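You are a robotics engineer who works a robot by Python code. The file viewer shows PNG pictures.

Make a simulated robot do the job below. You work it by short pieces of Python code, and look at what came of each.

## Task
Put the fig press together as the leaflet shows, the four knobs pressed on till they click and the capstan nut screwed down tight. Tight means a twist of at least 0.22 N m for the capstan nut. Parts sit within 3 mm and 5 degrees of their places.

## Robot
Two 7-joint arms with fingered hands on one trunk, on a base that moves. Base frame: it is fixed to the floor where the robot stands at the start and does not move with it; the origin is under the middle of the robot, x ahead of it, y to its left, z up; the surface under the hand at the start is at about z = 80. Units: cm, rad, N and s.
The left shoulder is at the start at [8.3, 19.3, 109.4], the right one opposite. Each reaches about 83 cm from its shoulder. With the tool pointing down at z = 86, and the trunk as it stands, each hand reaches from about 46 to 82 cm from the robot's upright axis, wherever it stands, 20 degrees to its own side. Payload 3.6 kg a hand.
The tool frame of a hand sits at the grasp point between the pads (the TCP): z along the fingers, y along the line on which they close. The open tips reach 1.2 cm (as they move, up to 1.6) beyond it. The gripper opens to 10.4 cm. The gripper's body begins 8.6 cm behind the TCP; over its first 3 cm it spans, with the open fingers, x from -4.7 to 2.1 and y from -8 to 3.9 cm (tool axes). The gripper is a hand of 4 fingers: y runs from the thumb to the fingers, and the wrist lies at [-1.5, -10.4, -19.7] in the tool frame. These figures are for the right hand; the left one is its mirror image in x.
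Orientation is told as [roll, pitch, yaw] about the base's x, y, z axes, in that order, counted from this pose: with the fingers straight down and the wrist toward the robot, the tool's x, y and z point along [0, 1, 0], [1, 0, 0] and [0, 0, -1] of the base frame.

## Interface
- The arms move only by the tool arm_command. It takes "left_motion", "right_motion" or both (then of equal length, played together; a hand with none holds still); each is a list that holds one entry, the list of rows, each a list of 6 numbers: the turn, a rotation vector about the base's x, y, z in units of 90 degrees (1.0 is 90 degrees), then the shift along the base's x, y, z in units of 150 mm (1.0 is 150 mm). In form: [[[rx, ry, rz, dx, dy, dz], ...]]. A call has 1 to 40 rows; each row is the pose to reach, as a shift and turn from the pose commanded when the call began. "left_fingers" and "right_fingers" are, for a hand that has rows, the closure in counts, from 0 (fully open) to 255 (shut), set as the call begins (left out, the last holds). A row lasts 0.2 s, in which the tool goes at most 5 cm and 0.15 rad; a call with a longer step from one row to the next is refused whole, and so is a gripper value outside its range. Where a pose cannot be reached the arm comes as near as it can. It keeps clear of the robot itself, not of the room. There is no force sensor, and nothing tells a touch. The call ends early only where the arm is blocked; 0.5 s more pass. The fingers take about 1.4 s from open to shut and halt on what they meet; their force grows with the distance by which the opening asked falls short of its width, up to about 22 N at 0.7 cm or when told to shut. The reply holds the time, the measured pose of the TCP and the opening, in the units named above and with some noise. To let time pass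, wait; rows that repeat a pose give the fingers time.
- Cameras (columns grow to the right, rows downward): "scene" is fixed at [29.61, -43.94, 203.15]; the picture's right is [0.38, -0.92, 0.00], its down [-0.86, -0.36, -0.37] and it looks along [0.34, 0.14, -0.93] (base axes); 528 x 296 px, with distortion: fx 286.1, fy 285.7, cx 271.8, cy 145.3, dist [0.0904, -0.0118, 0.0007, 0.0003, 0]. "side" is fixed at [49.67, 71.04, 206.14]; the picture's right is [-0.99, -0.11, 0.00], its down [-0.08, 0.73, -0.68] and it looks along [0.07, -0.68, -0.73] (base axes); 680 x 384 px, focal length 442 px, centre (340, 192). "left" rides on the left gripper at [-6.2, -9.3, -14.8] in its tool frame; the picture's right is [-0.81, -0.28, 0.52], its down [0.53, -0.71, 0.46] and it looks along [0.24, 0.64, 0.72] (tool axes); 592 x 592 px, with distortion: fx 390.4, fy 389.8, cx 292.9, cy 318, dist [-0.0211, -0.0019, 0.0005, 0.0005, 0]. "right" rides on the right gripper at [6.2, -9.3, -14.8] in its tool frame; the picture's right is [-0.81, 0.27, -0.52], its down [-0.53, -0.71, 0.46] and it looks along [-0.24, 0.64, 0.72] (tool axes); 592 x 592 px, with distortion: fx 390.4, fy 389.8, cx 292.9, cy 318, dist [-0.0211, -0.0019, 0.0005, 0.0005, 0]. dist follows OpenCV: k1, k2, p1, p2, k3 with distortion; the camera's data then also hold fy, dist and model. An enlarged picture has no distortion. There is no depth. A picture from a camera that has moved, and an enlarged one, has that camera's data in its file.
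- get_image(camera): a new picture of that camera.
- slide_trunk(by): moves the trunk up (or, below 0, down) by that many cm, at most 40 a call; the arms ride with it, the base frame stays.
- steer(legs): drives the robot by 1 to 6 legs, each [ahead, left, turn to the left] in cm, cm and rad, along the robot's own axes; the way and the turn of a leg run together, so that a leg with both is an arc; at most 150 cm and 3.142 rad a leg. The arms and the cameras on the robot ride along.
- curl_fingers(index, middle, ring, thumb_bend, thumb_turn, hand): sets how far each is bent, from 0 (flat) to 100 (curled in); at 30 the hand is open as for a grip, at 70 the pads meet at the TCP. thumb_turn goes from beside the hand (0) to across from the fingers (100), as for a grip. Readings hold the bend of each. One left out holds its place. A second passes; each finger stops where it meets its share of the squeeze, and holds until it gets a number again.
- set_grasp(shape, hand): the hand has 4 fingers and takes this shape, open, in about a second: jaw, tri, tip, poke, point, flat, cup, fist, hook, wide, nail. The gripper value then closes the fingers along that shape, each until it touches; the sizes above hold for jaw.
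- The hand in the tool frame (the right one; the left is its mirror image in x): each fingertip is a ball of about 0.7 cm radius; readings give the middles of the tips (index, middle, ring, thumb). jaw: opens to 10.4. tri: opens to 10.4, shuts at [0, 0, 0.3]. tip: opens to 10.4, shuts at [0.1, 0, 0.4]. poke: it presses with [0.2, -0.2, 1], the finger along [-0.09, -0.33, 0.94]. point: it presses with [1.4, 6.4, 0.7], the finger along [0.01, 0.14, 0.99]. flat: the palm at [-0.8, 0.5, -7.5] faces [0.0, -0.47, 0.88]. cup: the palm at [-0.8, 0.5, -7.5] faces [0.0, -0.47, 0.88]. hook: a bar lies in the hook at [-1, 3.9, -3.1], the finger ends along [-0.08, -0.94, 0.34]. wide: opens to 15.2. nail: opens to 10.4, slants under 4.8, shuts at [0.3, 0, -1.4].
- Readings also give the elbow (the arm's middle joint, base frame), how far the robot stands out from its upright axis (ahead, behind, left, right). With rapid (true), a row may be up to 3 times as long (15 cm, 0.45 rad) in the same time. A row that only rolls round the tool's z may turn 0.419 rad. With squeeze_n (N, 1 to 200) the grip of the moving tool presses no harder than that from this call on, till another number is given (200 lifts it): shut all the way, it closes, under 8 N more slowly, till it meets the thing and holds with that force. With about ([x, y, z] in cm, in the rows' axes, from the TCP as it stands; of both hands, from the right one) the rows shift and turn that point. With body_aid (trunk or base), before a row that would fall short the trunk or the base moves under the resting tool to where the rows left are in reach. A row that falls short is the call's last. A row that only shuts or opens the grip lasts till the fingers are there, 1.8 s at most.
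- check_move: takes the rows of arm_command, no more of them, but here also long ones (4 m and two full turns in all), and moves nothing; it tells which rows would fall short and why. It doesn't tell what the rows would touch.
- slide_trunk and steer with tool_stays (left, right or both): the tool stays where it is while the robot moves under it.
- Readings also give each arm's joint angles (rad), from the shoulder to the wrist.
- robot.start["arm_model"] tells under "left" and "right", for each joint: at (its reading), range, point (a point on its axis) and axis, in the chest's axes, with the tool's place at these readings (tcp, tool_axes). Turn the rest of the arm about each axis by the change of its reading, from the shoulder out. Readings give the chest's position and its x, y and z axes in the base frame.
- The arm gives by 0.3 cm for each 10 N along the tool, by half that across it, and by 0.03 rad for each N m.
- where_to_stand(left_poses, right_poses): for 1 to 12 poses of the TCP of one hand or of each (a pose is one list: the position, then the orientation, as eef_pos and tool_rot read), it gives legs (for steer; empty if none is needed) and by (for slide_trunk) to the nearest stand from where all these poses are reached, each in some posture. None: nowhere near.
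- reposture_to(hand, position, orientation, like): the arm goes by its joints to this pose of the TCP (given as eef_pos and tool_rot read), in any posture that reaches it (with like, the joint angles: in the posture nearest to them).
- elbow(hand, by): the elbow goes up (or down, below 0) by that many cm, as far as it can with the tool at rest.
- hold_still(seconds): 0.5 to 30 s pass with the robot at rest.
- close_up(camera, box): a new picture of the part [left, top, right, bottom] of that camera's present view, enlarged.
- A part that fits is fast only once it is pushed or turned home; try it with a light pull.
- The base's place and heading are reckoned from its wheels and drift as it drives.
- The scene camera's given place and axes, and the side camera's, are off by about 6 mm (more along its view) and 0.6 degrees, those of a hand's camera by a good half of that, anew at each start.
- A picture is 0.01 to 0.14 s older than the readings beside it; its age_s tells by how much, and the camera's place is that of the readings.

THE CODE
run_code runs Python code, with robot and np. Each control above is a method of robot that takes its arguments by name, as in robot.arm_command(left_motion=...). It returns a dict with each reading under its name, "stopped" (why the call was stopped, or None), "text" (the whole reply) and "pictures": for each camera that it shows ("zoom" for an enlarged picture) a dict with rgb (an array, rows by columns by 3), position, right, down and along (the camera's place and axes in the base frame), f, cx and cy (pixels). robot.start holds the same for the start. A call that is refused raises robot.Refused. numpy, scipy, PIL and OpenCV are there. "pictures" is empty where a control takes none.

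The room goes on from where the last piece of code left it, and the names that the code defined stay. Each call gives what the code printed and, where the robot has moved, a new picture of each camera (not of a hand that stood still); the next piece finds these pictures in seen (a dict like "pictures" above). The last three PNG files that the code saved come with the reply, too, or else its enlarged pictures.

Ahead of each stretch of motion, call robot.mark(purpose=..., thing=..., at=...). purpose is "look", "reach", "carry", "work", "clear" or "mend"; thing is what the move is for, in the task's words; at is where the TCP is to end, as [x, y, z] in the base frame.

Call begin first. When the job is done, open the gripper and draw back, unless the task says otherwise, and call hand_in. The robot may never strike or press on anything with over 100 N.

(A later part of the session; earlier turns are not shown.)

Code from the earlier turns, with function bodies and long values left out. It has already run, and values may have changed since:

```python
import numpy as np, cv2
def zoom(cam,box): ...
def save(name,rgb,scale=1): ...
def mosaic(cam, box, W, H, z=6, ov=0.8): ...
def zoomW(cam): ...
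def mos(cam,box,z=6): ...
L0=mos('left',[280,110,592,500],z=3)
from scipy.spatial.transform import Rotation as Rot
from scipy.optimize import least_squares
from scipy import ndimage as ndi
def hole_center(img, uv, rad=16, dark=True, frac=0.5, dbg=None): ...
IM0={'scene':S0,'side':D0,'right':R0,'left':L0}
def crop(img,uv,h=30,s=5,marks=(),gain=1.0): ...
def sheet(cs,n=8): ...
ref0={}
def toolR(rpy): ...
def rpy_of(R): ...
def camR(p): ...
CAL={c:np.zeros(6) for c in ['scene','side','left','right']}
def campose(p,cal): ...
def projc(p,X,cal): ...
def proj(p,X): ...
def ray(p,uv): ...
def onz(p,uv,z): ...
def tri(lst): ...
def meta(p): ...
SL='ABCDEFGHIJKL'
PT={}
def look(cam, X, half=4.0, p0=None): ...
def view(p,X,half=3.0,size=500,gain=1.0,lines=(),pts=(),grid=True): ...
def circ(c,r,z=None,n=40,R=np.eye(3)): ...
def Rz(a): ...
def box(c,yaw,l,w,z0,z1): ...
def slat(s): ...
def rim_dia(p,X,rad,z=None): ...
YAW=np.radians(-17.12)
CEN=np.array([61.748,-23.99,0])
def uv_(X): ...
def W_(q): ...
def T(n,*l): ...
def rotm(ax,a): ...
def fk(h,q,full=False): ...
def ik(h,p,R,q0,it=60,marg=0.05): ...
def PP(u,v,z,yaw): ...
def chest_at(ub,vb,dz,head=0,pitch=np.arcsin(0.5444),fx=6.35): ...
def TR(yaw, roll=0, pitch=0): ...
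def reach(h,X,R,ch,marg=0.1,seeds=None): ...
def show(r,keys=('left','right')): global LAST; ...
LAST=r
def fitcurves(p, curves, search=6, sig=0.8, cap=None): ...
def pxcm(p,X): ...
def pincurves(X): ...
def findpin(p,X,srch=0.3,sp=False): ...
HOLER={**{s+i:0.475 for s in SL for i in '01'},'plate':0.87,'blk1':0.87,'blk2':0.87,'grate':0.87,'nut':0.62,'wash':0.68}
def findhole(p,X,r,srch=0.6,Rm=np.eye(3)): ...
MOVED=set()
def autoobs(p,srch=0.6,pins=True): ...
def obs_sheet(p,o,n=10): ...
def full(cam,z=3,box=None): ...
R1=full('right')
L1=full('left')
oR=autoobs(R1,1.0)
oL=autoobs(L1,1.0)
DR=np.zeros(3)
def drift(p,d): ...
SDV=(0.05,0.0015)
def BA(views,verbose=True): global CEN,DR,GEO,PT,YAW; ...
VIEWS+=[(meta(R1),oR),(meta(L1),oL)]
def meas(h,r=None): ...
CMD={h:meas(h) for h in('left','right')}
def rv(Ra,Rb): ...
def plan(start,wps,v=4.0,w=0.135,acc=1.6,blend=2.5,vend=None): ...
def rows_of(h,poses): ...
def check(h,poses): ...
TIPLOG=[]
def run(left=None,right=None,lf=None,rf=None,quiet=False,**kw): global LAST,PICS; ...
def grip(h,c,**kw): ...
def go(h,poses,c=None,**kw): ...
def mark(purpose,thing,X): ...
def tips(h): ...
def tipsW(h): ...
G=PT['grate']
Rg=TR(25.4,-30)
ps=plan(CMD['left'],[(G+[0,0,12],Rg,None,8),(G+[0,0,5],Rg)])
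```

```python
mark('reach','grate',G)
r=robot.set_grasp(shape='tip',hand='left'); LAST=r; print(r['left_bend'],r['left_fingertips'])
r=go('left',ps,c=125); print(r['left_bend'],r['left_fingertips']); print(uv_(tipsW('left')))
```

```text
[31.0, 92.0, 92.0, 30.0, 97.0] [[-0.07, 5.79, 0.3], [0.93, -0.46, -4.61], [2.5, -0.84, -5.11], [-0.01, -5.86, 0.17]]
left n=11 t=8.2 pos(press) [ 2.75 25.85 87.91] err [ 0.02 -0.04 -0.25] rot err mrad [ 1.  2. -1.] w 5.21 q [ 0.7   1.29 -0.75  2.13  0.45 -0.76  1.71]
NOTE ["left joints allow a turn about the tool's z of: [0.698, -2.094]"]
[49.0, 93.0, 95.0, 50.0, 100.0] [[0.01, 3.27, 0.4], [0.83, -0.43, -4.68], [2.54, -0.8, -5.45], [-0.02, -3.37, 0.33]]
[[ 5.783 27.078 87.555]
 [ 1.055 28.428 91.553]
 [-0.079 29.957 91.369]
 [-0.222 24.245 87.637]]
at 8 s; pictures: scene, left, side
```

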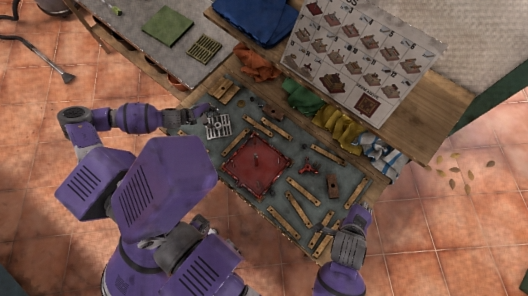

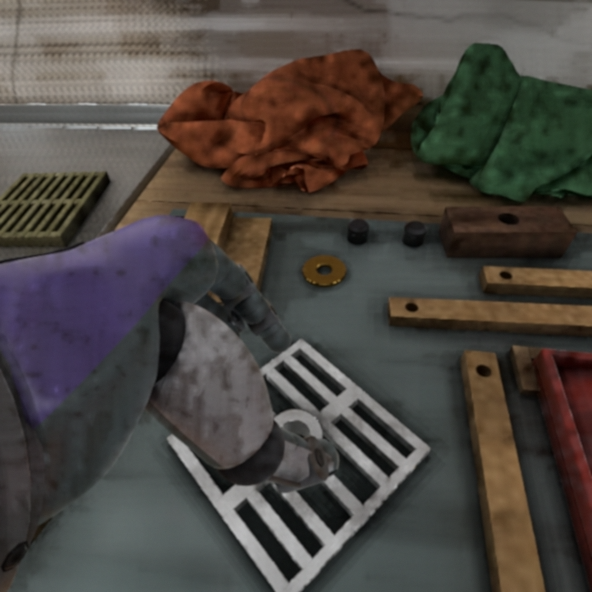

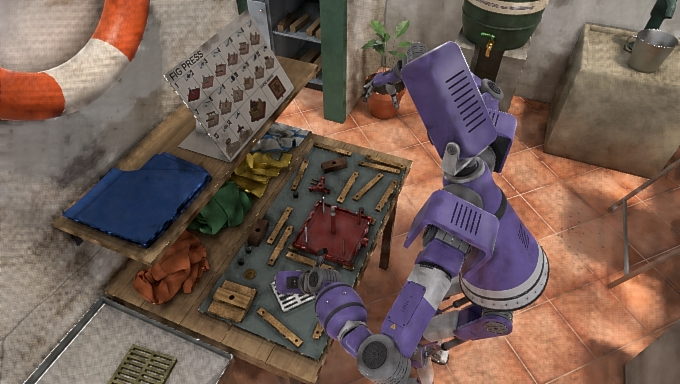

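```python
def addview(cam,z=3,srch=0.5,pins=(),ba=True,verbose=True,drop=()):
    p=full(cam,z); o=autoobs(p,srch)
    for k in pins:
        u=findpin(p,PT[k],sp=k=='SP')
        if u is not None: o[k]=u
    for k in drop: o.pop(k,None)
    if verbose: print({k:(uv_(onz(p,u,PT[k][2]))-uv_(PT[k]))[:2].round(2).tolist() for k,u in o.items()})
    if ba and len(o)>=2:
        VIEWS.append((meta(p),o)); BA(VIEWS,verbose)
    return p,o
Lp,o=addview('left',drop=('grate',))
print(uv_(PT['grate']))
def ballc(p,X,r=0.7):
    C,R=campose(p,CAL[p['cam']]); d=X-C; d/=np.linalg.norm(d); a=np.cross(d,[0.1,0.2,1]);a/=np.linalg.norm(a); return circ(X,r,R=np.c_[a,np.cross(d,a),d])
cs=[]
tw=tipsW('left'); X=meas('left')[0]
for cam in('scene','side'):
    z=look(cam,X+[0,0,3],10); cs.append(view(z,X+[0,0,3],10,size=700,gain=1.5,lines=[ballc(z,t) for t in tw]+[circ(PT['grate'],1.6)],grid=False))
cs.append(view(Lp,X,6,size=700,gain=1.5,lines=[ballc(Lp,t) for t in tw]+[circ(PT['grate'],1.6),circ(PT['grate'],0.87)]))
cs.append(view(L0,PT['grate']-[0.2,0,0],3,size=700,gain=1.0,lines=[circ(PT['grate']-[0.2,0,0],1.6),circ(PT['grate']-[0.2,0,1.2],1.6)]))
save('a.png',sheet(cs,2))
```

```text
{'C0': [-0.01, 0.23], 'D0': [-0.02, 0.2], 'E0': [-0.04, 0.25], 'blk1': [-0.06, 0.25], 'wash': [-0.0, 0.18]}
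scene [-0.357  0.064  0.339] [-0.391  0.411 -0.273]
side [-0.086  0.102  0.048] [0.125 0.131 0.218]
left [-0.077  0.068 -0.277] [-0.08   0.278  0.149]
right [-0.075  0.142  0.335] [-0.085 -0.182 -0.114]
g [82.203 14.014 90.336] drift [ 0.283 -0.007  0.003] cost 25.288307714335637 CEN [ 61.919 -23.986   0.   ] -16.999385615205235
0 scene 33 rms 0.15 {} 
1 side 33 rms 0.08 {} 
2 right 20 rms 0.28 {} (array([-0.  , -0.01, -0.01]), array([ 0.7, -0.6,  0.2]))
3 left 14 rms 0.11 {} (array([-0.  , -0.01, -0.02]), array([ 0.7, -0.1,  0.2]))
4 right 10 rms 0.09 {} (array([-0.  ,  0.02,  0.02]), array([-0.9,  0.2, -0.4]))
5 left 8 rms 0.08 {} (array([-0.02,  0.01,  0.05]), array([-0.3, -0.5,  0.4]))
6 left 5 rms 0.15 {} (array([ 0.02,  0.  , -0.05]), array([-0.6,  1.3, -0.2]))
[ 2.73  25.909 83.025]
at 8 s; pictures: a.png
```

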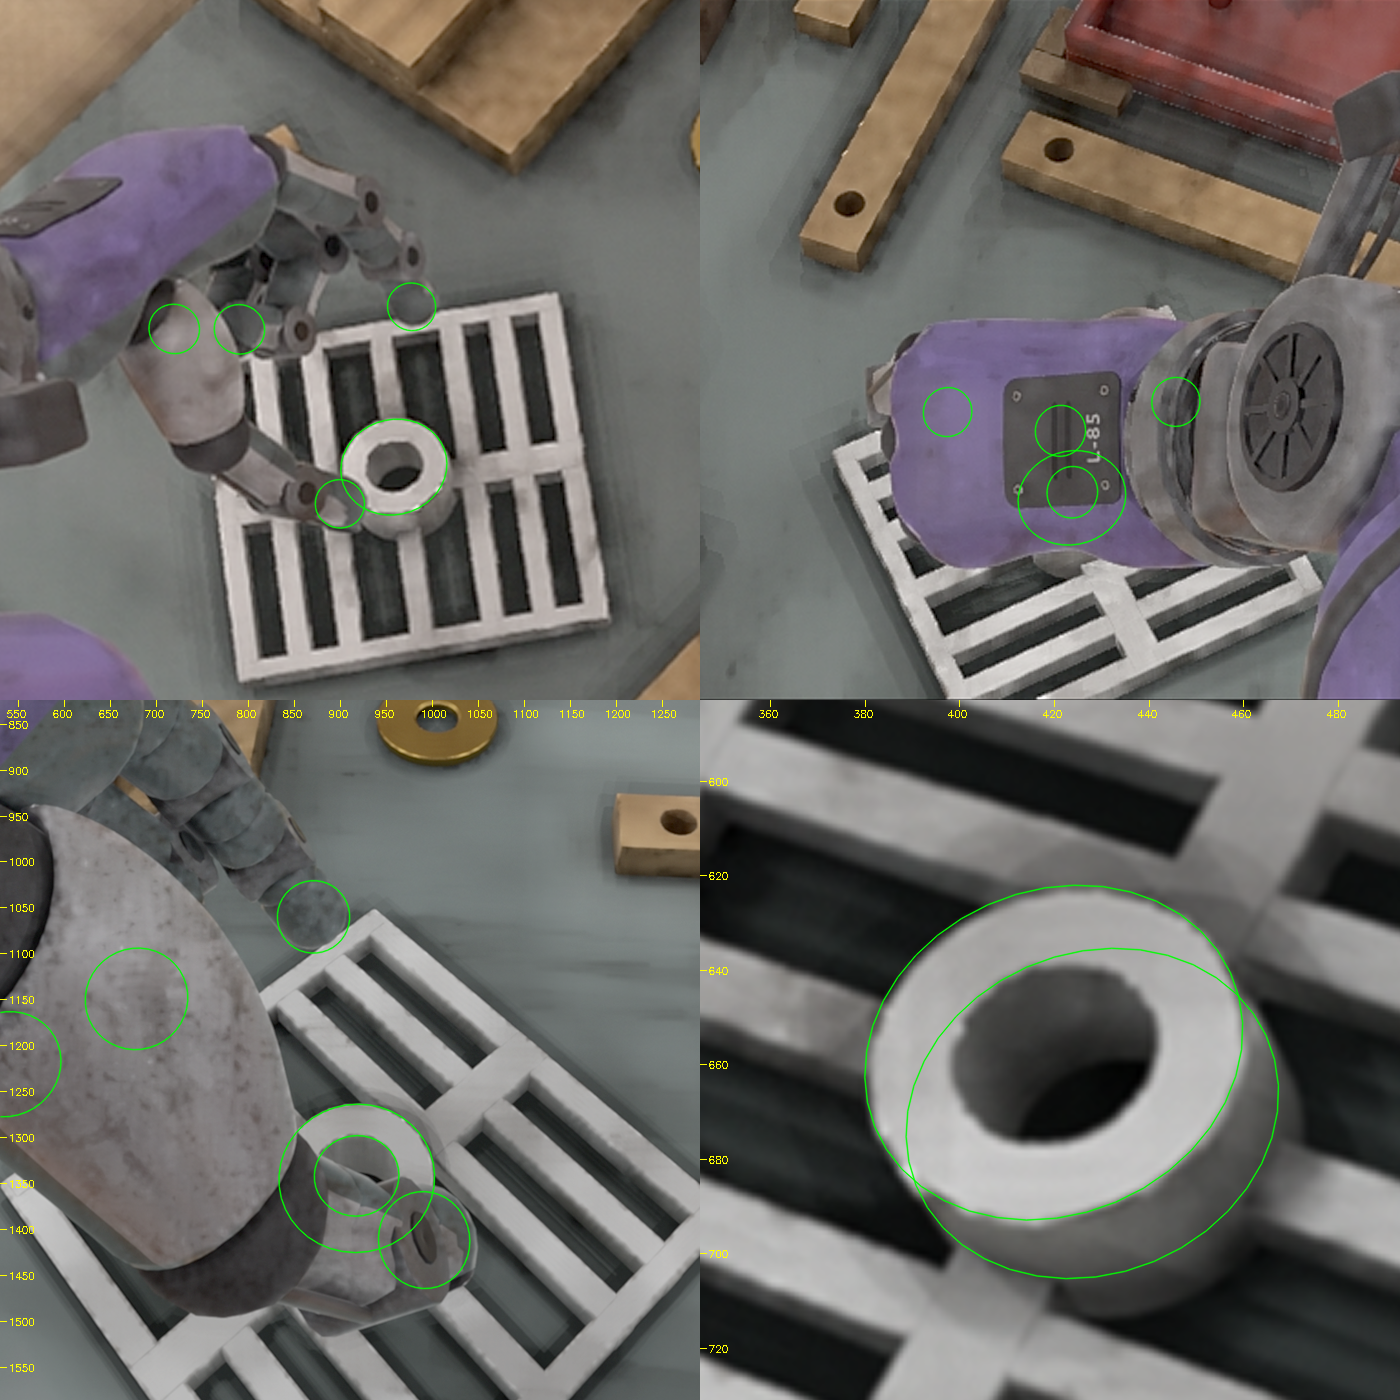

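```python
def resync(h):
    CMD[h]=meas(h)
resync('left')
G=PT['grate'].copy(); G[2]=82.62
Xg=G-Rg@[0,0,0.38]
r=go('left',plan(CMD['left'],[(Xg,Rg,2.0)]))
print(uv_(tipsW('left')))
r=grip('left',255); print(r['left_bend'],r['left_fingertips']); print(uv_(tipsW('left')))
z=look('scene',G,8); save('a.png',view(z,G,8,size=700,gain=1.3,lines=[circ(PT['grate'],1.55)],grid=False))
```

```text
left n=4 t=9.5 pos(press) [ 2.55 26.08 82.97] err [-0.1  -0.    0.02] rot err mrad [-5.  1. -0.] w 5.21 q [ 0.65  1.22 -0.8   2.02  0.31 -0.67  1.76]
NOTE ["left joints allow a turn about the tool's z of: [6.109, -2.269]"]
[[ 5.583 27.309 82.61 ]
 [ 0.849 28.677 86.596]
 [-0.286 30.202 86.401]
 [-0.418 24.467 82.705]]
left n=1 t=11.6 pos(press) [ 2.75 26.15 83.08] err [0.1  0.07 0.13] rot err mrad [-5.  1. -2.] w 2.26 q [ 0.65  1.22 -0.8   2.02  0.31 -0.67  1.76]
NOTE ["left joints allow a turn about the tool's z of: [6.109, -2.269]"]
[61.0, 97.0, 99.0, 62.0, 100.0] [[-0.25, 1.75, 0.38], [0.8, -0.4, -5.35], [2.53, -0.72, -6.18], [0.08, -2.1, 0.27]]
[[ 4.501 26.53  82.872]
 [ 0.948 29.047 87.3  ]
 [-0.16  30.639 87.146]
 [ 0.875 25.192 82.813]]
at 12 s; pictures: scene, left, side, a.png
```

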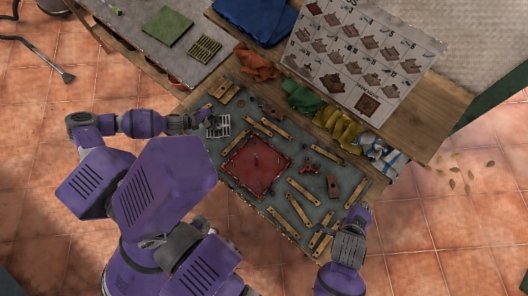

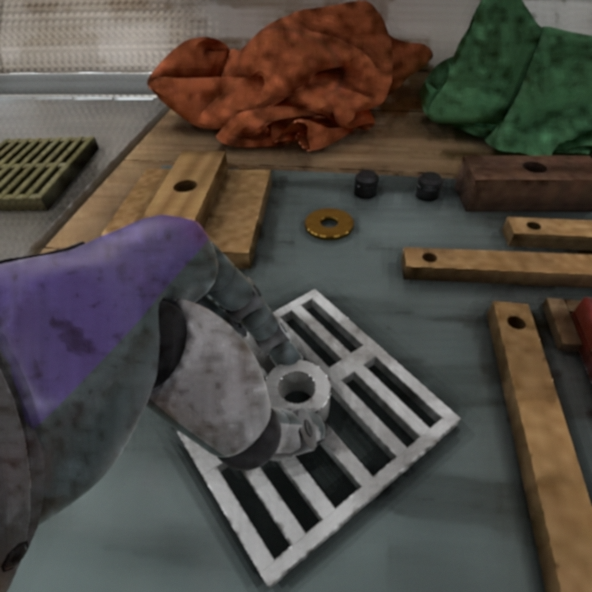

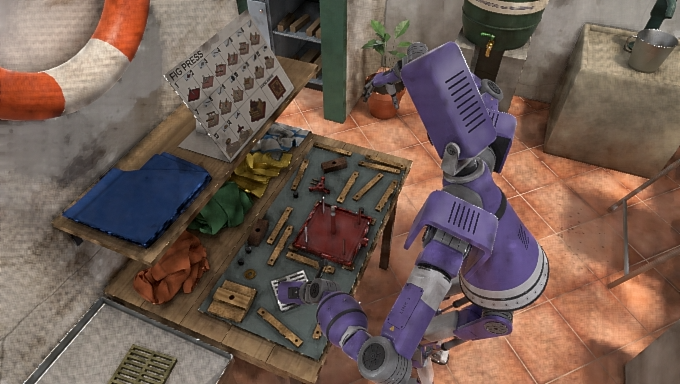

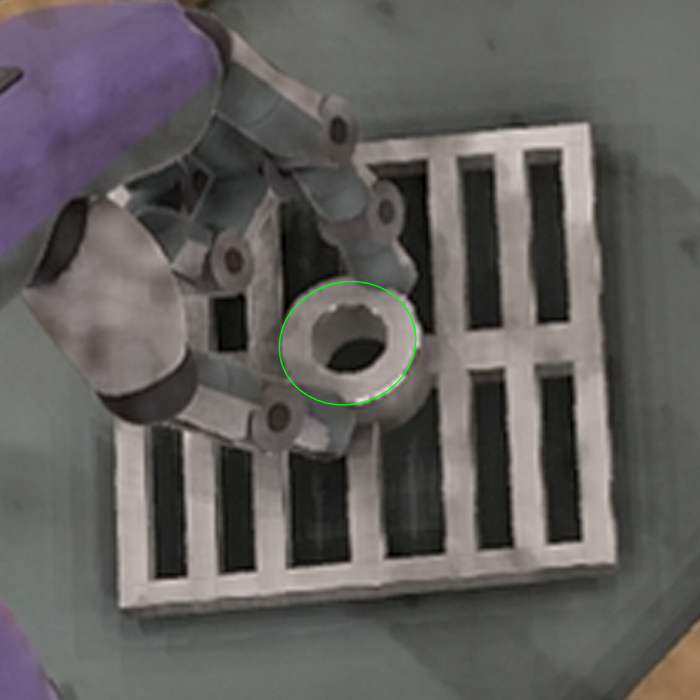

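```python
MOVED.add('grate')
mark('carry','grate',W_([0,0,84.2]))
r=go('left',plan(CMD['left'],[(CMD['left'][0]+[0,0,4],Rg,2.0)])); print(r['left_bend'],r['left_fingertips'])
X=meas('left')[0]
Lp=full('left',3,[140,250,480,592]); Sp=look('scene',X,9); Dp=look('side',X,9)
save('a.png',sheet([view(Lp,X,9,size=800,gain=1.2),view(Sp,X,9,size=800,gain=1.2)],2))
```

```text
left n=3 t=12.6 pos(press) [ 2.64 26.19 87.16] err [-0.01  0.11  0.21] rot err mrad [-3. -1.  1.] w 2.22 q [ 0.69  1.3  -0.76  2.12  0.41 -0.73  1.74]
NOTE ["left joints allow a turn about the tool's z of: [0.698, -2.094]"]
[61.0, 100.0, 100.0, 60.0, 100.0] [[-0.1, 1.8, 0.37], [0.81, -0.27, -5.75], [2.54, -0.56, -6.5], [0.0, -2.0, 0.3]]
at 13 s; pictures: scene, left, side, a.png
```

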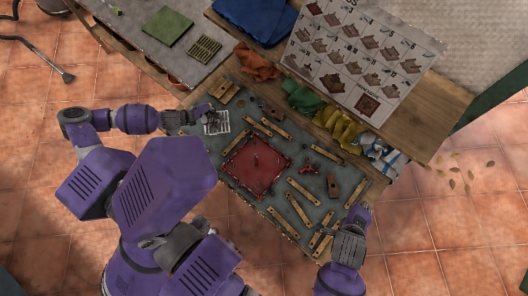

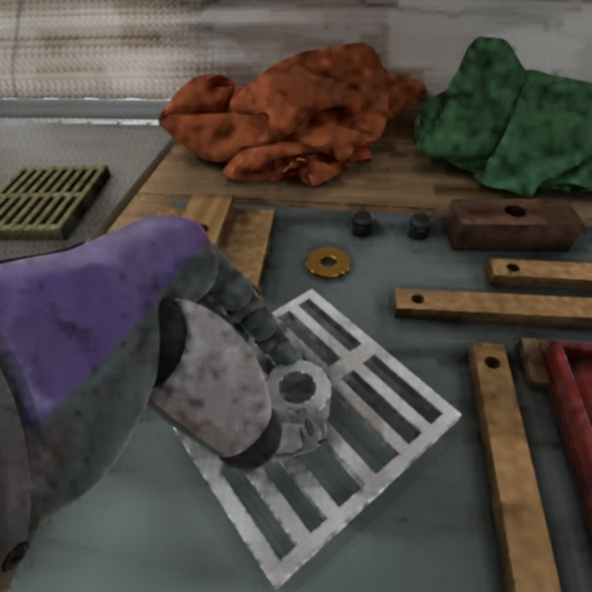

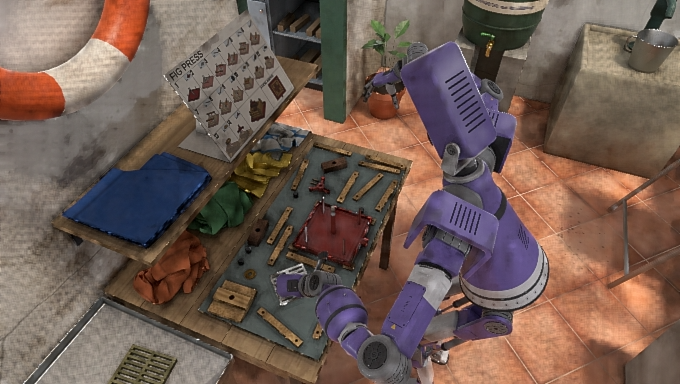

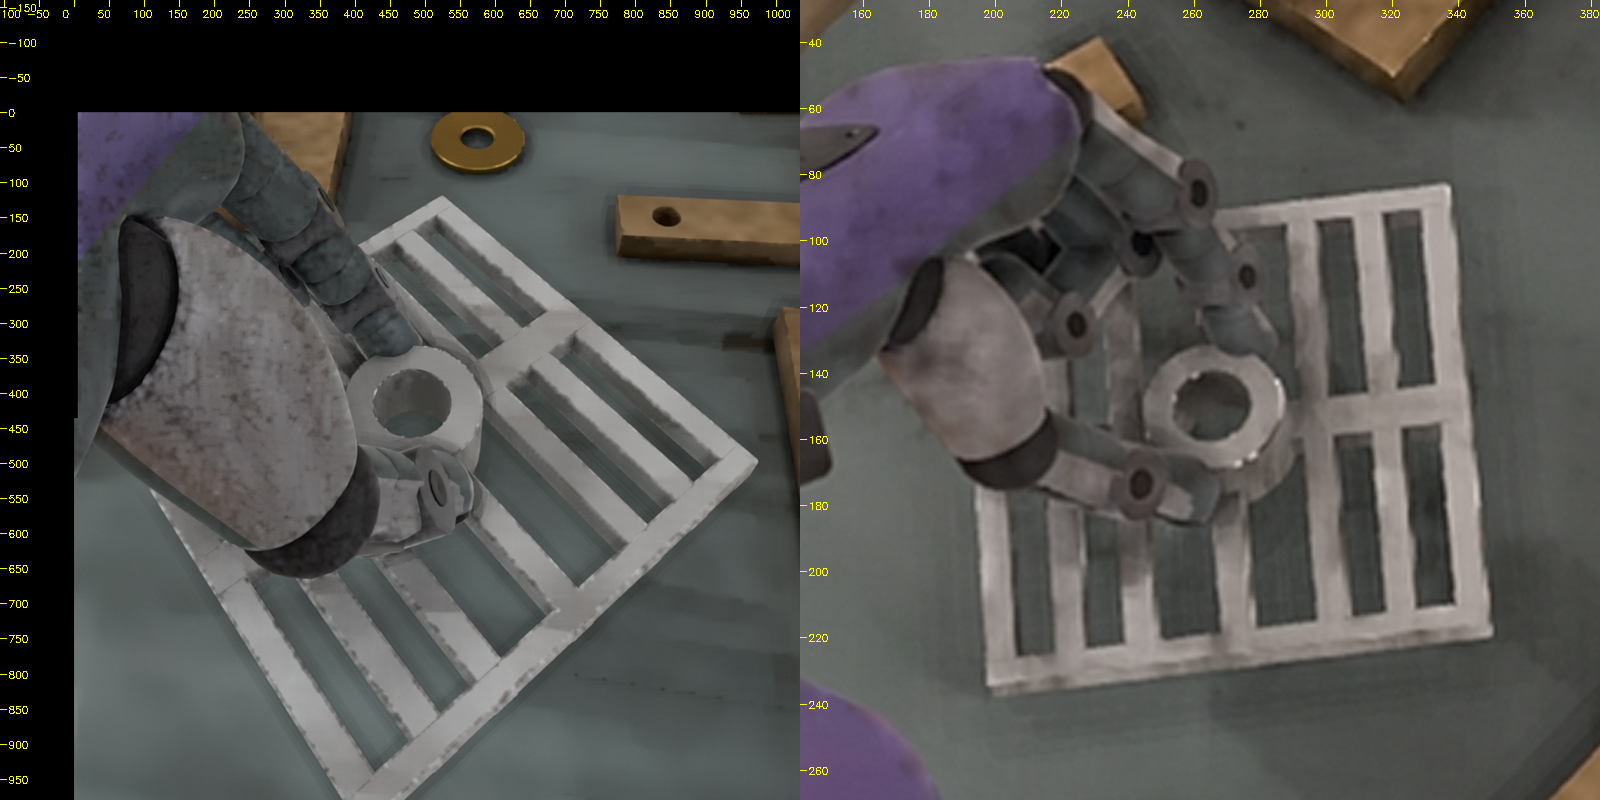

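```python
def seg(a,b,n=20): return np.array(a,float)+np.linspace(0.04,0.96,n)[:,None]*(np.array(b,float)-a)
def rect(l,w,z,n=24):
    c=[[l/2,w/2,z],[l/2,-w/2,z],[-l/2,-w/2,z],[-l/2,w/2,z]]; return [seg(c[i],c[(i+1)%4],max(5,int(n*np.linalg.norm(np.subtract(c[i],c[(i+1)%4]))/max(l,w)))) for i in range(4)]
def xf(pose,P): return np.asarray(P,float)@pose[1].T+pose[0]
def prep(p,sig):
    key='g%.1f'%sig
    if key not in p:
        im=np.sqrt(p['rgb'].astype(np.float32))*16
        p[key]=cv2.GaussianBlur(im,(0,0),sig)
    return p[key]
def samp(im,P): return cv2.remap(im,P[...,0].astype(np.float32),P[...,1].astype(np.float32),cv2.INTER_LINEAR,borderMode=cv2.BORDER_REPLICATE)
def edgefit(pics,curves,pose,srch=(0.3,0.2,0.12,0.08,0.06),prior=(0.5,0.08),masks=None,verbose=True,thr=2.0):
    pose0=pose; x=np.zeros(6)
    mk=lambda x:(pose0[0]+x[:3],Rot.from_rotvec(x[3:]).as_matrix()@pose0[1])
    for s in srch:
        data=[]
        for ip,p in enumerate(pics):
            cv=curves(p,mk(x)) if callable(curves) else curves
            k=pxcm(p,mk(x)[0]); im=prep(p,round(max(0.7,k/60),1)); H,W=im.shape[:2]
            Ps=[];U=[];N=[]
            for c in cv:
                u=proj(p,xf(mk(x),c)); t=np.gradient(u,axis=0); n=np.c_[t[:,1],-t[:,0]]; n/=np.linalg.norm(n,axis=1)[:,None]+1e-9
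                Ps.append(c);U.append(u);N.append(n)
            Ps,U,N=np.vstack(Ps),np.vstack(U),np.vstack(N)
            sp=max(1.6,s*k); ts=np.arange(-sp-1,sp+1.01,0.25)
            Q=U[:,None]+ts[None,:,None]*N[:,None]
            g=np.linalg.norm(samp(im,Q+0.5*N[:,None])-samp(im,Q-0.5*N[:,None]),axis=-1)
            lm=np.zeros_like(g,bool); lm[:,1:-1]=(g[:,1:-1]>=g[:,:-2])&(g[:,1:-1]>=g[:,2:])
            sc=g*lm*np.exp(-0.5*(ts/sp)**2); i=sc.argmax(1)
            ok=(sc.max(1)>thr)&(U[:,0]>3)&(U[:,1]>3)&(U[:,0]<W-4)&(U[:,1]<H-4)
            if masks and masks[ip] is not None: ok&=masks[ip](U)
            data.append((p,Ps[ok],(U+ts[i][:,None]*N)[ok],N[ok],k))
        def f(x):
            r=[((proj(p,xf(mk(x),P))-E)*N).sum(1)/max(0.4,0.012*k) if len(P) else np.zeros(0) for p,P,E,N,k in data]
            return np.concatenate(r)
        for it in range(4):
            r=f(x); J=np.stack([(f(x+1e-4*np.eye(6)[j])-r)/1e-4 for j in range(6)],1)
            c=max(2.0,s/0.035); w=1/(1+(r/c)**2)**2*0.25
            Wp=np.diag(1/np.r_[np.ones(3)*prior[0],np.ones(3)*prior[1]]**2)
            A=J.T@(J*w[:,None])+Wp; x=x-np.linalg.solve(A,J.T@(w*r)+Wp@x)
    if verbose:
        r=f(x); i=0; txt=[]
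        for p,P,E,N,k in data: rr=r[i:i+len(P)]; i+=len(P); txt.append('%s %d/%d'%(p['cam'],(np.abs(rr)<1.5).sum(),len(rr)))
        sd=np.sqrt(np.diag(np.linalg.inv(A))); print('inliers',txt,'sd',sd[:3].round(3),np.degrees(sd[3:]).round(2))
    return mk(x)
def ptfit(obs,pose,prior=(1.0,0.15)):
    mk=lambda x:(pose[0]+x[:3],Rot.from_rotvec(x[3:]).as_matrix()@pose[1])
    def f(x): return np.concatenate([(proj(p,xf(mk(x),P))-u)/max(0.4,0.015*pxcm(p,pose[0])) for p,P,u in obs]+[x[:3]/prior[0],x[3:]/prior[1]])
    s=least_squares(f,np.zeros(6),loss='soft_l1',f_scale=2); return mk(s.x),f(s.x)[:-6]
def pp(pose,name=''):
    e=Rot.from_matrix(Rz(-YAW)@pose[1]).as_euler('zyx',degrees=True); n=Rz(-YAW)@pose[1][:,2]; xa=Rz(-YAW)@pose[1][:,0]
    print(name,'pos',uv_(pose[0]).round(3),'yaw %.2f'%np.degrees(np.arctan2(xa[1],xa[0])),'up-axis lean deg (u,v)',np.degrees(n[:2]).round(2))
def px_of(p,X,half,size,xy):
    uv=proj(p,X); s=size/(2*pxcm(p,X)*half); return (np.array(xy,float)-size/2)/s+uv
GR=rect(11.0,11.0,-1.3)+[circ([0,0,0],1.55),circ([0,0,0],0.87)]
g0=(PT['grate']+[0,0,4.1],Rz(YAW+np.radians(50)))
obs=[(Lp,[5.5,5.5,-1.3],px_of(Lp,X,9,800,(442,196))),(Lp,[5.5,-5.5,-1.3],px_of(Lp,X,9,800,(758,460))),(Lp,[0,0,0],px_of(Lp,X,9,800,(412,402))),
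(Sp,[5.5,-5.5,-1.3],px_of(Sp,X,9,800,(649,184))),(Sp,[-5.5,-5.5,-1.3],px_of(Sp,X,9,800,(692,625))),(Sp,[-5.5,5.5,-1.3],px_of(Sp,X,9,800,(188,686))),(Sp,[0,0,0],px_of(Sp,X,9,800,(412,404)))]
g1,res=ptfit(obs,g0); pp(g1); print(res.round(1))
g2=edgefit([Lp,Sp,Dp],GR,g1,srch=(0.15,0.1,0.07,0.05)); pp(g2)
def overlay(pics,curves,pose,X=None,half=9,size=600,gain=1.2,extra=()):
    return [view(p,pose[0] if X is None else X,half,size,gain,lines=[xf(pose,c) for c in (curves(p,pose) if callable(curves) else curves)]+list(extra),grid=False) for p in pics]
save('a.png',sheet(overlay([Lp,Sp,Dp],GR,g2),3))
```

```text
pos [ 2.855 26.089 86.716] yaw -42.51 up-axis lean deg (u,v) [-2.58  7.46]
[   1.3    0.3    0.1  -33.8   -8.1    1.1   25.4  316.4 -368.5   46.8   -0.1 -316.1    1.     0.5]
inliers ['left 43/94', 'scene 75/163', 'side 54/124'] sd [0.007 0.005 0.011] [0.15 0.14 0.1 ]
 pos [ 2.863 26.033 86.757] yaw -42.29 up-axis lean deg (u,v) [-2.29  5.15]
at 13 s; pictures: a.png
```

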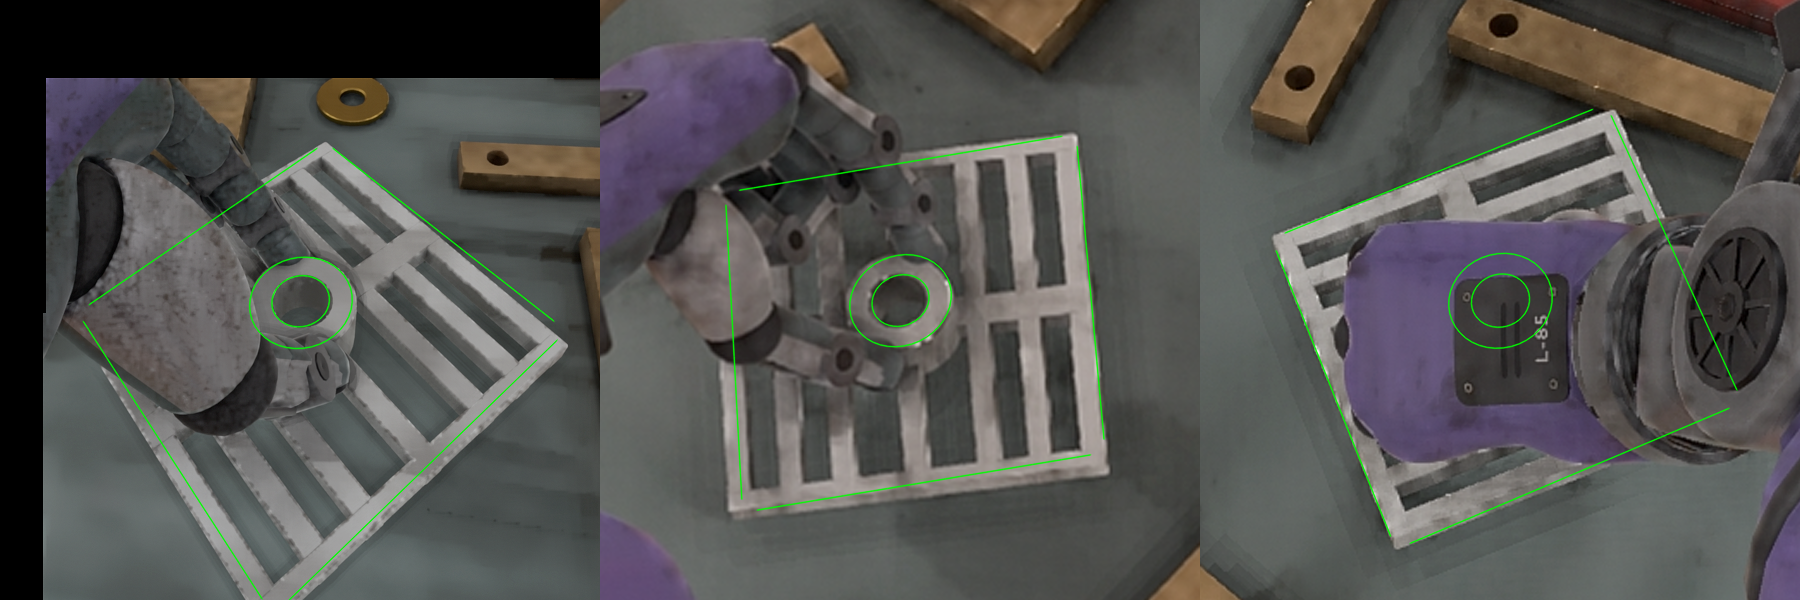

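```python
obs[0]=(Lp,[5.5,-5.5,-1.3],obs[0][2]); obs[1]=(Lp,[-5.5,-5.5,-1.3],obs[1][2])
g1,res=ptfit(obs,g0); pp(g1); print(res.round(1))
g2=edgefit([Lp,Sp,Dp],GR,g1,srch=(0.15,0.1,0.07,0.05)); pp(g2)
save('a.png',sheet(overlay([Lp,Sp,Dp],GR,g2),3))
```

```text
pos [ 2.646 25.891 87.142] yaw 47.23 up-axis lean deg (u,v) [-1.1   0.19]
[ 2.7 -0.2 -2.2 -0.6  1.9 -0.4 -4.6  2.8 -7.2 -1.5  2.6 -0.9 -1.5  2.9]
inliers ['left 94/148', 'scene 78/166', 'side 41/107'] sd [0.006 0.004 0.01 ] [0.1  0.13 0.07]
 pos [ 2.666 25.93  87.096] yaw 47.11 up-axis lean deg (u,v) [-1.45  0.9 ]
at 13 s; pictures: a.png
```

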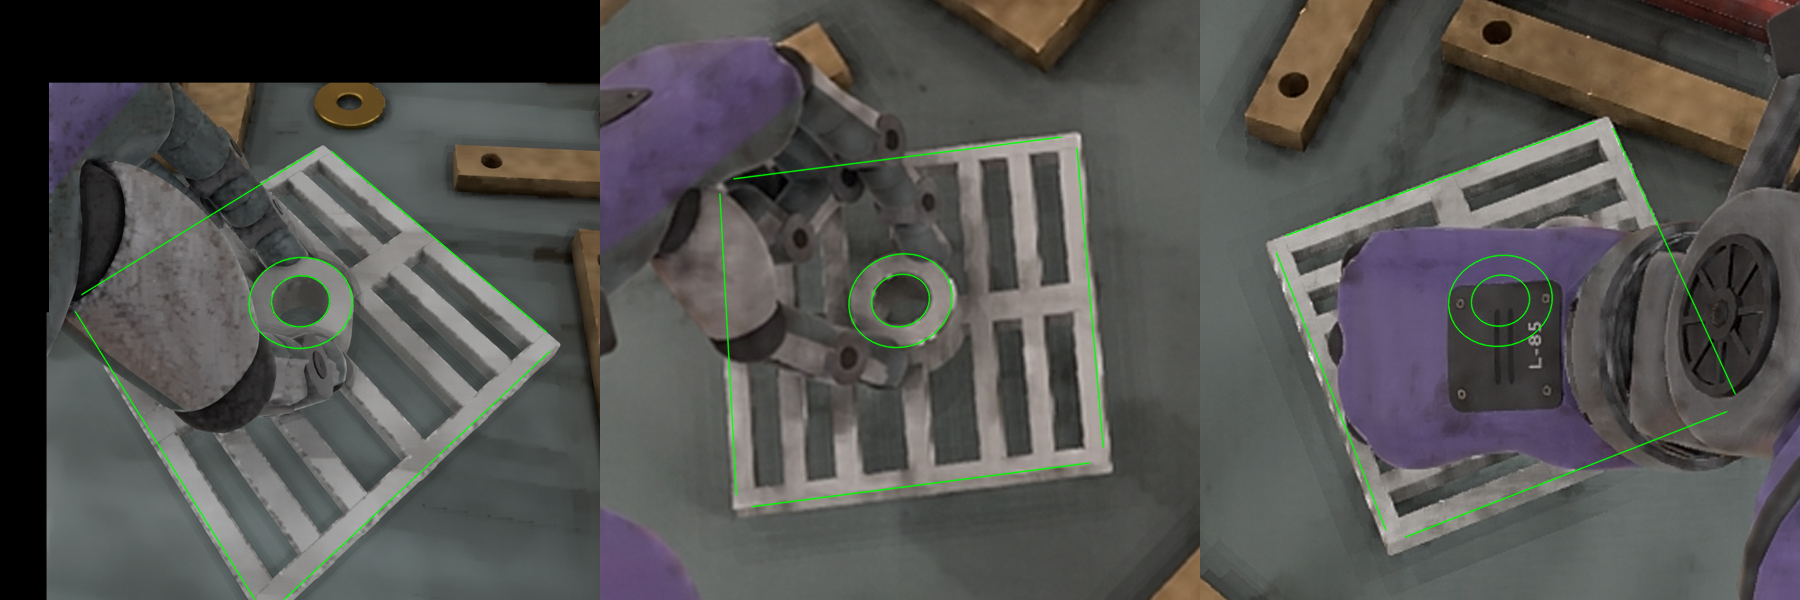

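```python
GR=rect(11.2,11.2,-1.3)+[circ([0,0,0],1.58),circ([0,0,0],0.87)]
g2=edgefit([Lp,Sp,Dp],GR,g1,srch=(0.15,0.1,0.07,0.05)); pp(g2)
def inv(a): return (-a[1].T@a[0],a[1].T)
def mul(a,b): return (a[1]@b[0]+a[0],a[1]@b[1])
def PO(u,v,z,yaw=0): return (W_([u,v,z]),Rz(YAW+np.radians(yaw)))
INH={}
INH['left']=mul(inv(CMD['left']),g2)     # object in the commanded tool frame
def tool_for(h,obj): return mul(obj,inv(INH[h]))
t1=tool_for('left',PO(0,0,99.0))
ps=plan(CMD['left'],[(CMD['left'][0]+W_([0,-3,12.5])-W_([0,0,0]),TR(12,-30),None,8),(t1[0]+[0,0,0.6]+W_([0,4,0])-W_([0,0,0]),t1[1],None,3),t1],v=3.6)
for p,R in ps: print(uv_(mul((p,R),INH['left'])[0]).round(1),end=' ')
r=go('left',ps)
```

```text
inliers ['left 98/160', 'scene 68/168', 'side 39/107'] sd [0.006 0.004 0.01 ] [0.1  0.1  0.06]
 pos [ 2.663 25.922 87.099] yaw 47.41 up-axis lean deg (u,v) [-0.76 -0.32]
[ 2.7 25.7 88.2] [ 2.7 25.1 90.7] [ 2.6 24.2 93.9] [ 2.5 22.5 96.7] [ 2.2 19.8 98.7] [ 1.7 16.6 99.5] [ 1.3 13.3 99.6] [ 0.8 10.  99.6] [ 0.4  6.7 99.6] [ 0.   3.5 99.5] [-0.   1.  99.2] [ 0.  0. 99.] left n=12 t=15.4 pos(press) [-0.    0.18 99.06] err [-0.11  0.06  0.21] rot err mrad [-2. -2.  2.] w 2.19 q [ 1.27  0.74 -0.93  2.14  1.03 -1.14  0.97]
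NOTE ["left joints allow a turn about the tool's z of: [3.491, -2.269]"]
at 15 s; pictures: scene, left, side
```

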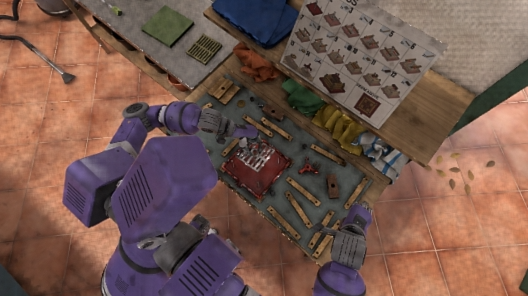

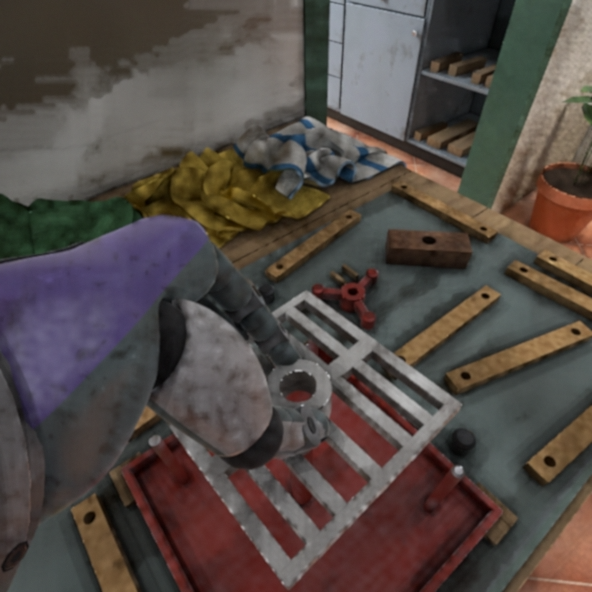

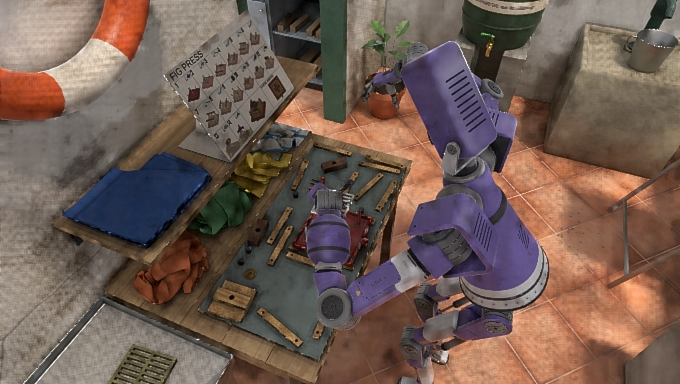

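```python
Lp,o=addview('left',pins=('P3','P4','P1')[1:]); Lp['dv']=VIEWS[-1][0]['dv0']
g0=mul(CMD['left'],INH['left'])
Sp=look('scene',g0[0],9)
g2=edgefit([Lp,Sp],GR,g0,srch=(0.4,0.3,0.2,0.15,0.1,0.07,0.05)); pp(g2); print(uv_(PT['SP']))
ex=[circ(PT['SP'],0.5),circ(PT['SP'],0.8,92.2)]+sum([pincurves(PT['P%d'%i]) for i in(1,2,3,4)],[])
save('a.png',sheet(overlay([Lp,Sp],GR,g2,size=900,extra=ex),2))
```

```text
{'C0': [0.02, -0.07], 'F0': [-0.02, 0.02], 'F1': [-0.04, 0.06], 'G1': [0.04, 0.08], 'H0': [0.05, 0.04], 'H1': [0.07, 0.09], 'I0': [0.07, 0.03], 'J0': [0.03, 0.1], 'K0': [0.04, 0.13], 'L0': [-0.02, 0.11], 'L1': [0.01, 0.13], 'blk2': [-0.0, 0.09], 'nut': [0.01, 0.03], 'P4': [0.05, 0.01], 'P1': [0.01, -0.04]}
scene [-0.337  0.139  0.328] [-0.391  0.422 -0.279]
side [0.003 0.046 0.122] [0.124 0.122 0.218]
left [-0.002  0.055 -0.343] [-0.09   0.29   0.139]
right [-0.033  0.206  0.327] [-0.081 -0.171 -0.123]
g [82.213 14.012 90.348] drift [ 0.276 -0.004  0.003] cost 27.05477475378908 CEN [ 61.859 -24.059   0.   ] -17.001345838700296
0 scene 33 rms 0.15 {} 
1 side 33 rms 0.08 {} 
2 right 20 rms 0.29 {} (array([-0.  , -0.01, -0.01]), array([ 0.6, -0.7,  0.1]))
3 left 14 rms 0.11 {} (array([ 0.  , -0.01, -0.01]), array([ 0.7, -0.3,  0.1]))
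4 right 10 rms 0.1 {} (array([-0.  ,  0.02,  0.03]), array([-0.9,  0.3, -0.4]))
5 left 8 rms 0.09 {} (array([-0.02,  0.01,  0.07]), array([ 0. , -0.6,  0.4]))
6 left 5 rms 0.12 {} (array([ 0.03,  0.02, -0.03]), array([-1.1,  1.2, -0. ]))
7 left 15 rms 0.08 {} (array([-0.  , -0.02, -0.04]), array([ 0.2,  0.4, -0.1]))
inliers ['left 116/157', 'scene 76/161'] sd [0.005 0.004 0.01 ] [0.11 0.11 0.06]
 pos [-0.152 -0.037 99.076] yaw 3.12 up-axis lean deg (u,v) [ 1.75 -0.18]
[-0.008  0.015 95.866]
at 15 s; pictures: a.png
```

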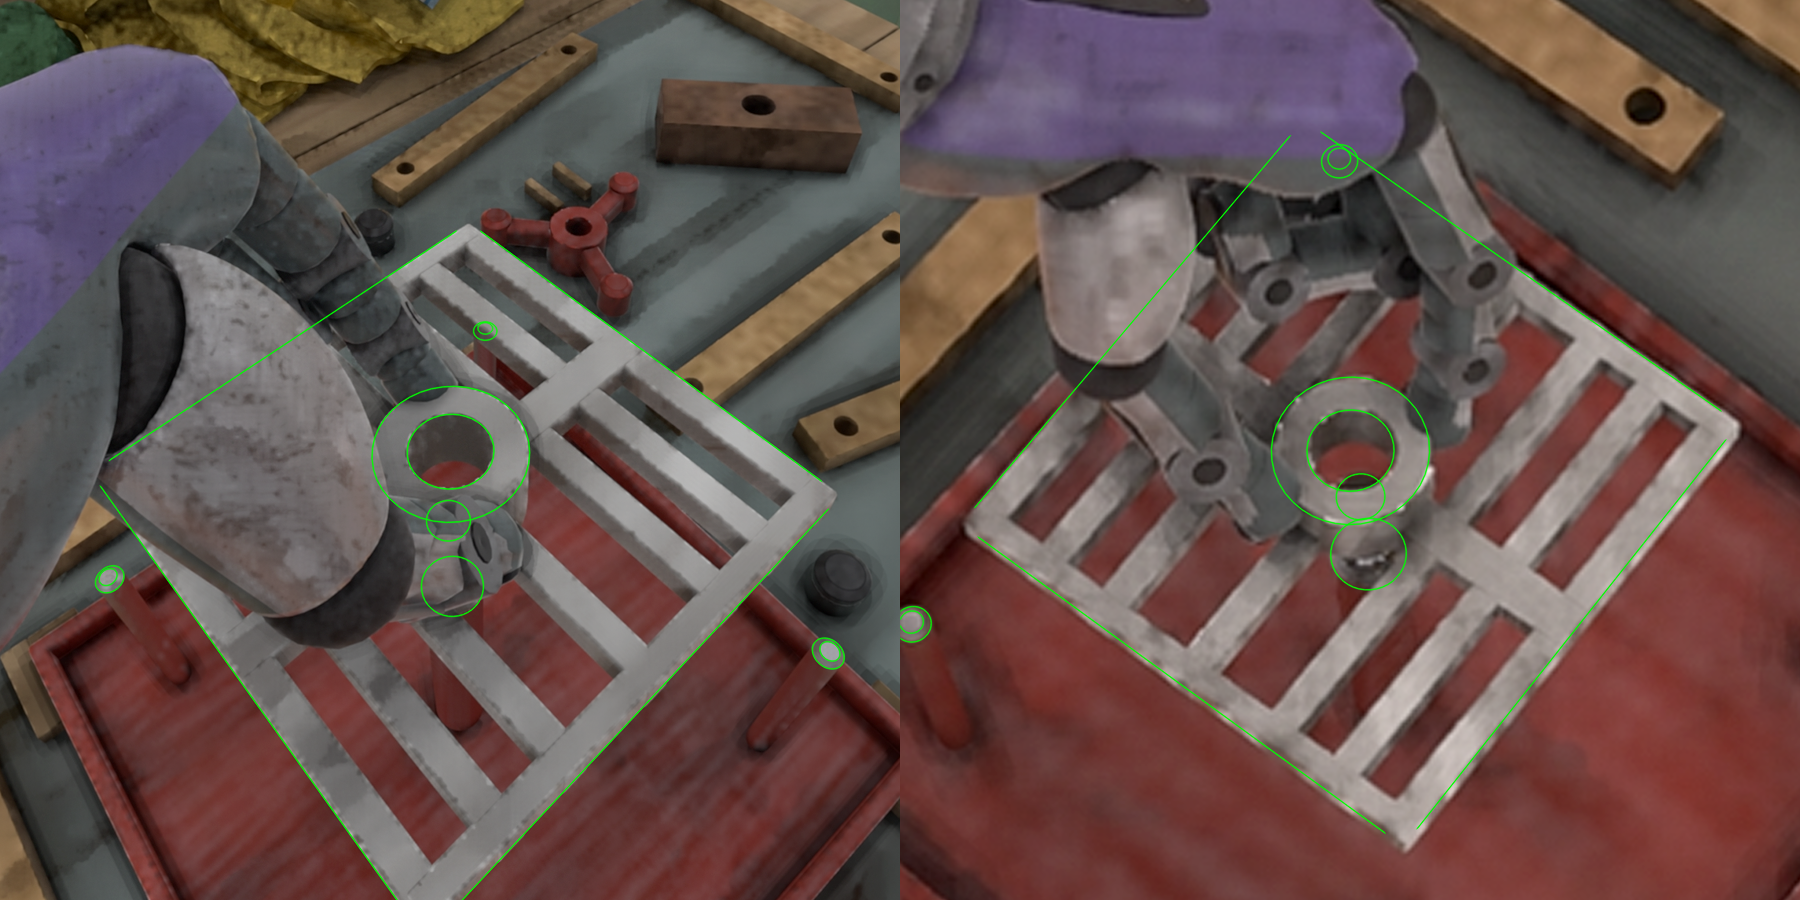

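```python
INH['left']=mul(inv(CMD['left']),g2)
ps=plan(CMD['left'],[tool_for('left',PO(0,0,98.3))+(1.0,0.4),tool_for('left',PO(0,0,94.7))+(1.6,)])
r=go('left',ps)
def locate(p,pins=(),srch=0.3,verbose=True):
    # per-view correction of a hand camera picture from fixed landmarks
    o=autoobs(p,srch)
    for k in pins:
        u=findpin(p,PT[k],0.25,sp=k=='SP')
        if u is not None: o[k]=u
    if not o: return o
    X=np.array([PT[k] for k in o]); U=np.array(list(o.values())); sg=0.6*p['f']/1171
    f=lambda x:np.r_[((projc(p,X,CAL[p['cam']]+x)-U)/sg).ravel(),x[:3]/0.06,x[3:]/0.002]
    s=least_squares(f,np.zeros(6),loss='cauchy',f_scale=2.0); p['dv']=s.x
    e=(projc(p,X,CAL[p['cam']]+s.x)-U)
    if verbose: print('landmarks',{k:float(np.linalg.norm(v).round(1)) for k,v in zip(o,e)},'dv',s.x[:3].round(2),(s.x[3:]*1000).round(1))
    return {k:o[k] for k,v in zip(o,e) if np.linalg.norm(v)<2.5*p['f']/1171}
Lp=full('left'); o=locate(Lp,('P1','P2','P3','P4'))
g0=mul(CMD['left'],INH['left']); Sp=look('scene',g0[0],9)
g2=edgefit([Lp,Sp],GR,g0,srch=(0.3,0.2,0.15,0.1,0.07,0.05)); pp(g2)
save('a.png',sheet(overlay([Lp,Sp],GR,g2,size=900,extra=ex),2))
```

```text
left n=5 t=16.9 pos(press) [ 0.32  0.3  94.62] err [0.   0.08 0.14] rot err mrad [-2. -0.  6.] w 2.19 q [ 1.2   0.75 -0.98  2.08  1.   -1.    0.85]
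NOTE ["left joints allow a turn about the tool's z of: [3.491, -2.269]"]
landmarks {'C0': 0.3, 'F0': 0.1, 'F1': 0.3, 'G0': 0.1, 'G1': 0.1, 'H0': 0.1, 'I0': 0.1, 'J0': 0.1, 'K0': 0.1, 'L0': 0.2, 'L1': 0.2, 'blk2': 0.2, 'nut': 0.3, 'P1': 11.8, 'P2': 13.2, 'P4': 0.1} dv [0.03 0.   0.03] [-1.6  1.7 -0.5]
inliers ['left 107/149', 'scene 62/165'] sd [0.005 0.004 0.01 ] [0.11 0.11 0.06]
 pos [ 0.116  0.03  94.694] yaw 0.08 up-axis lean deg (u,v) [0.25 0.18]
at 17 s; pictures: scene, left, side, a.png
```

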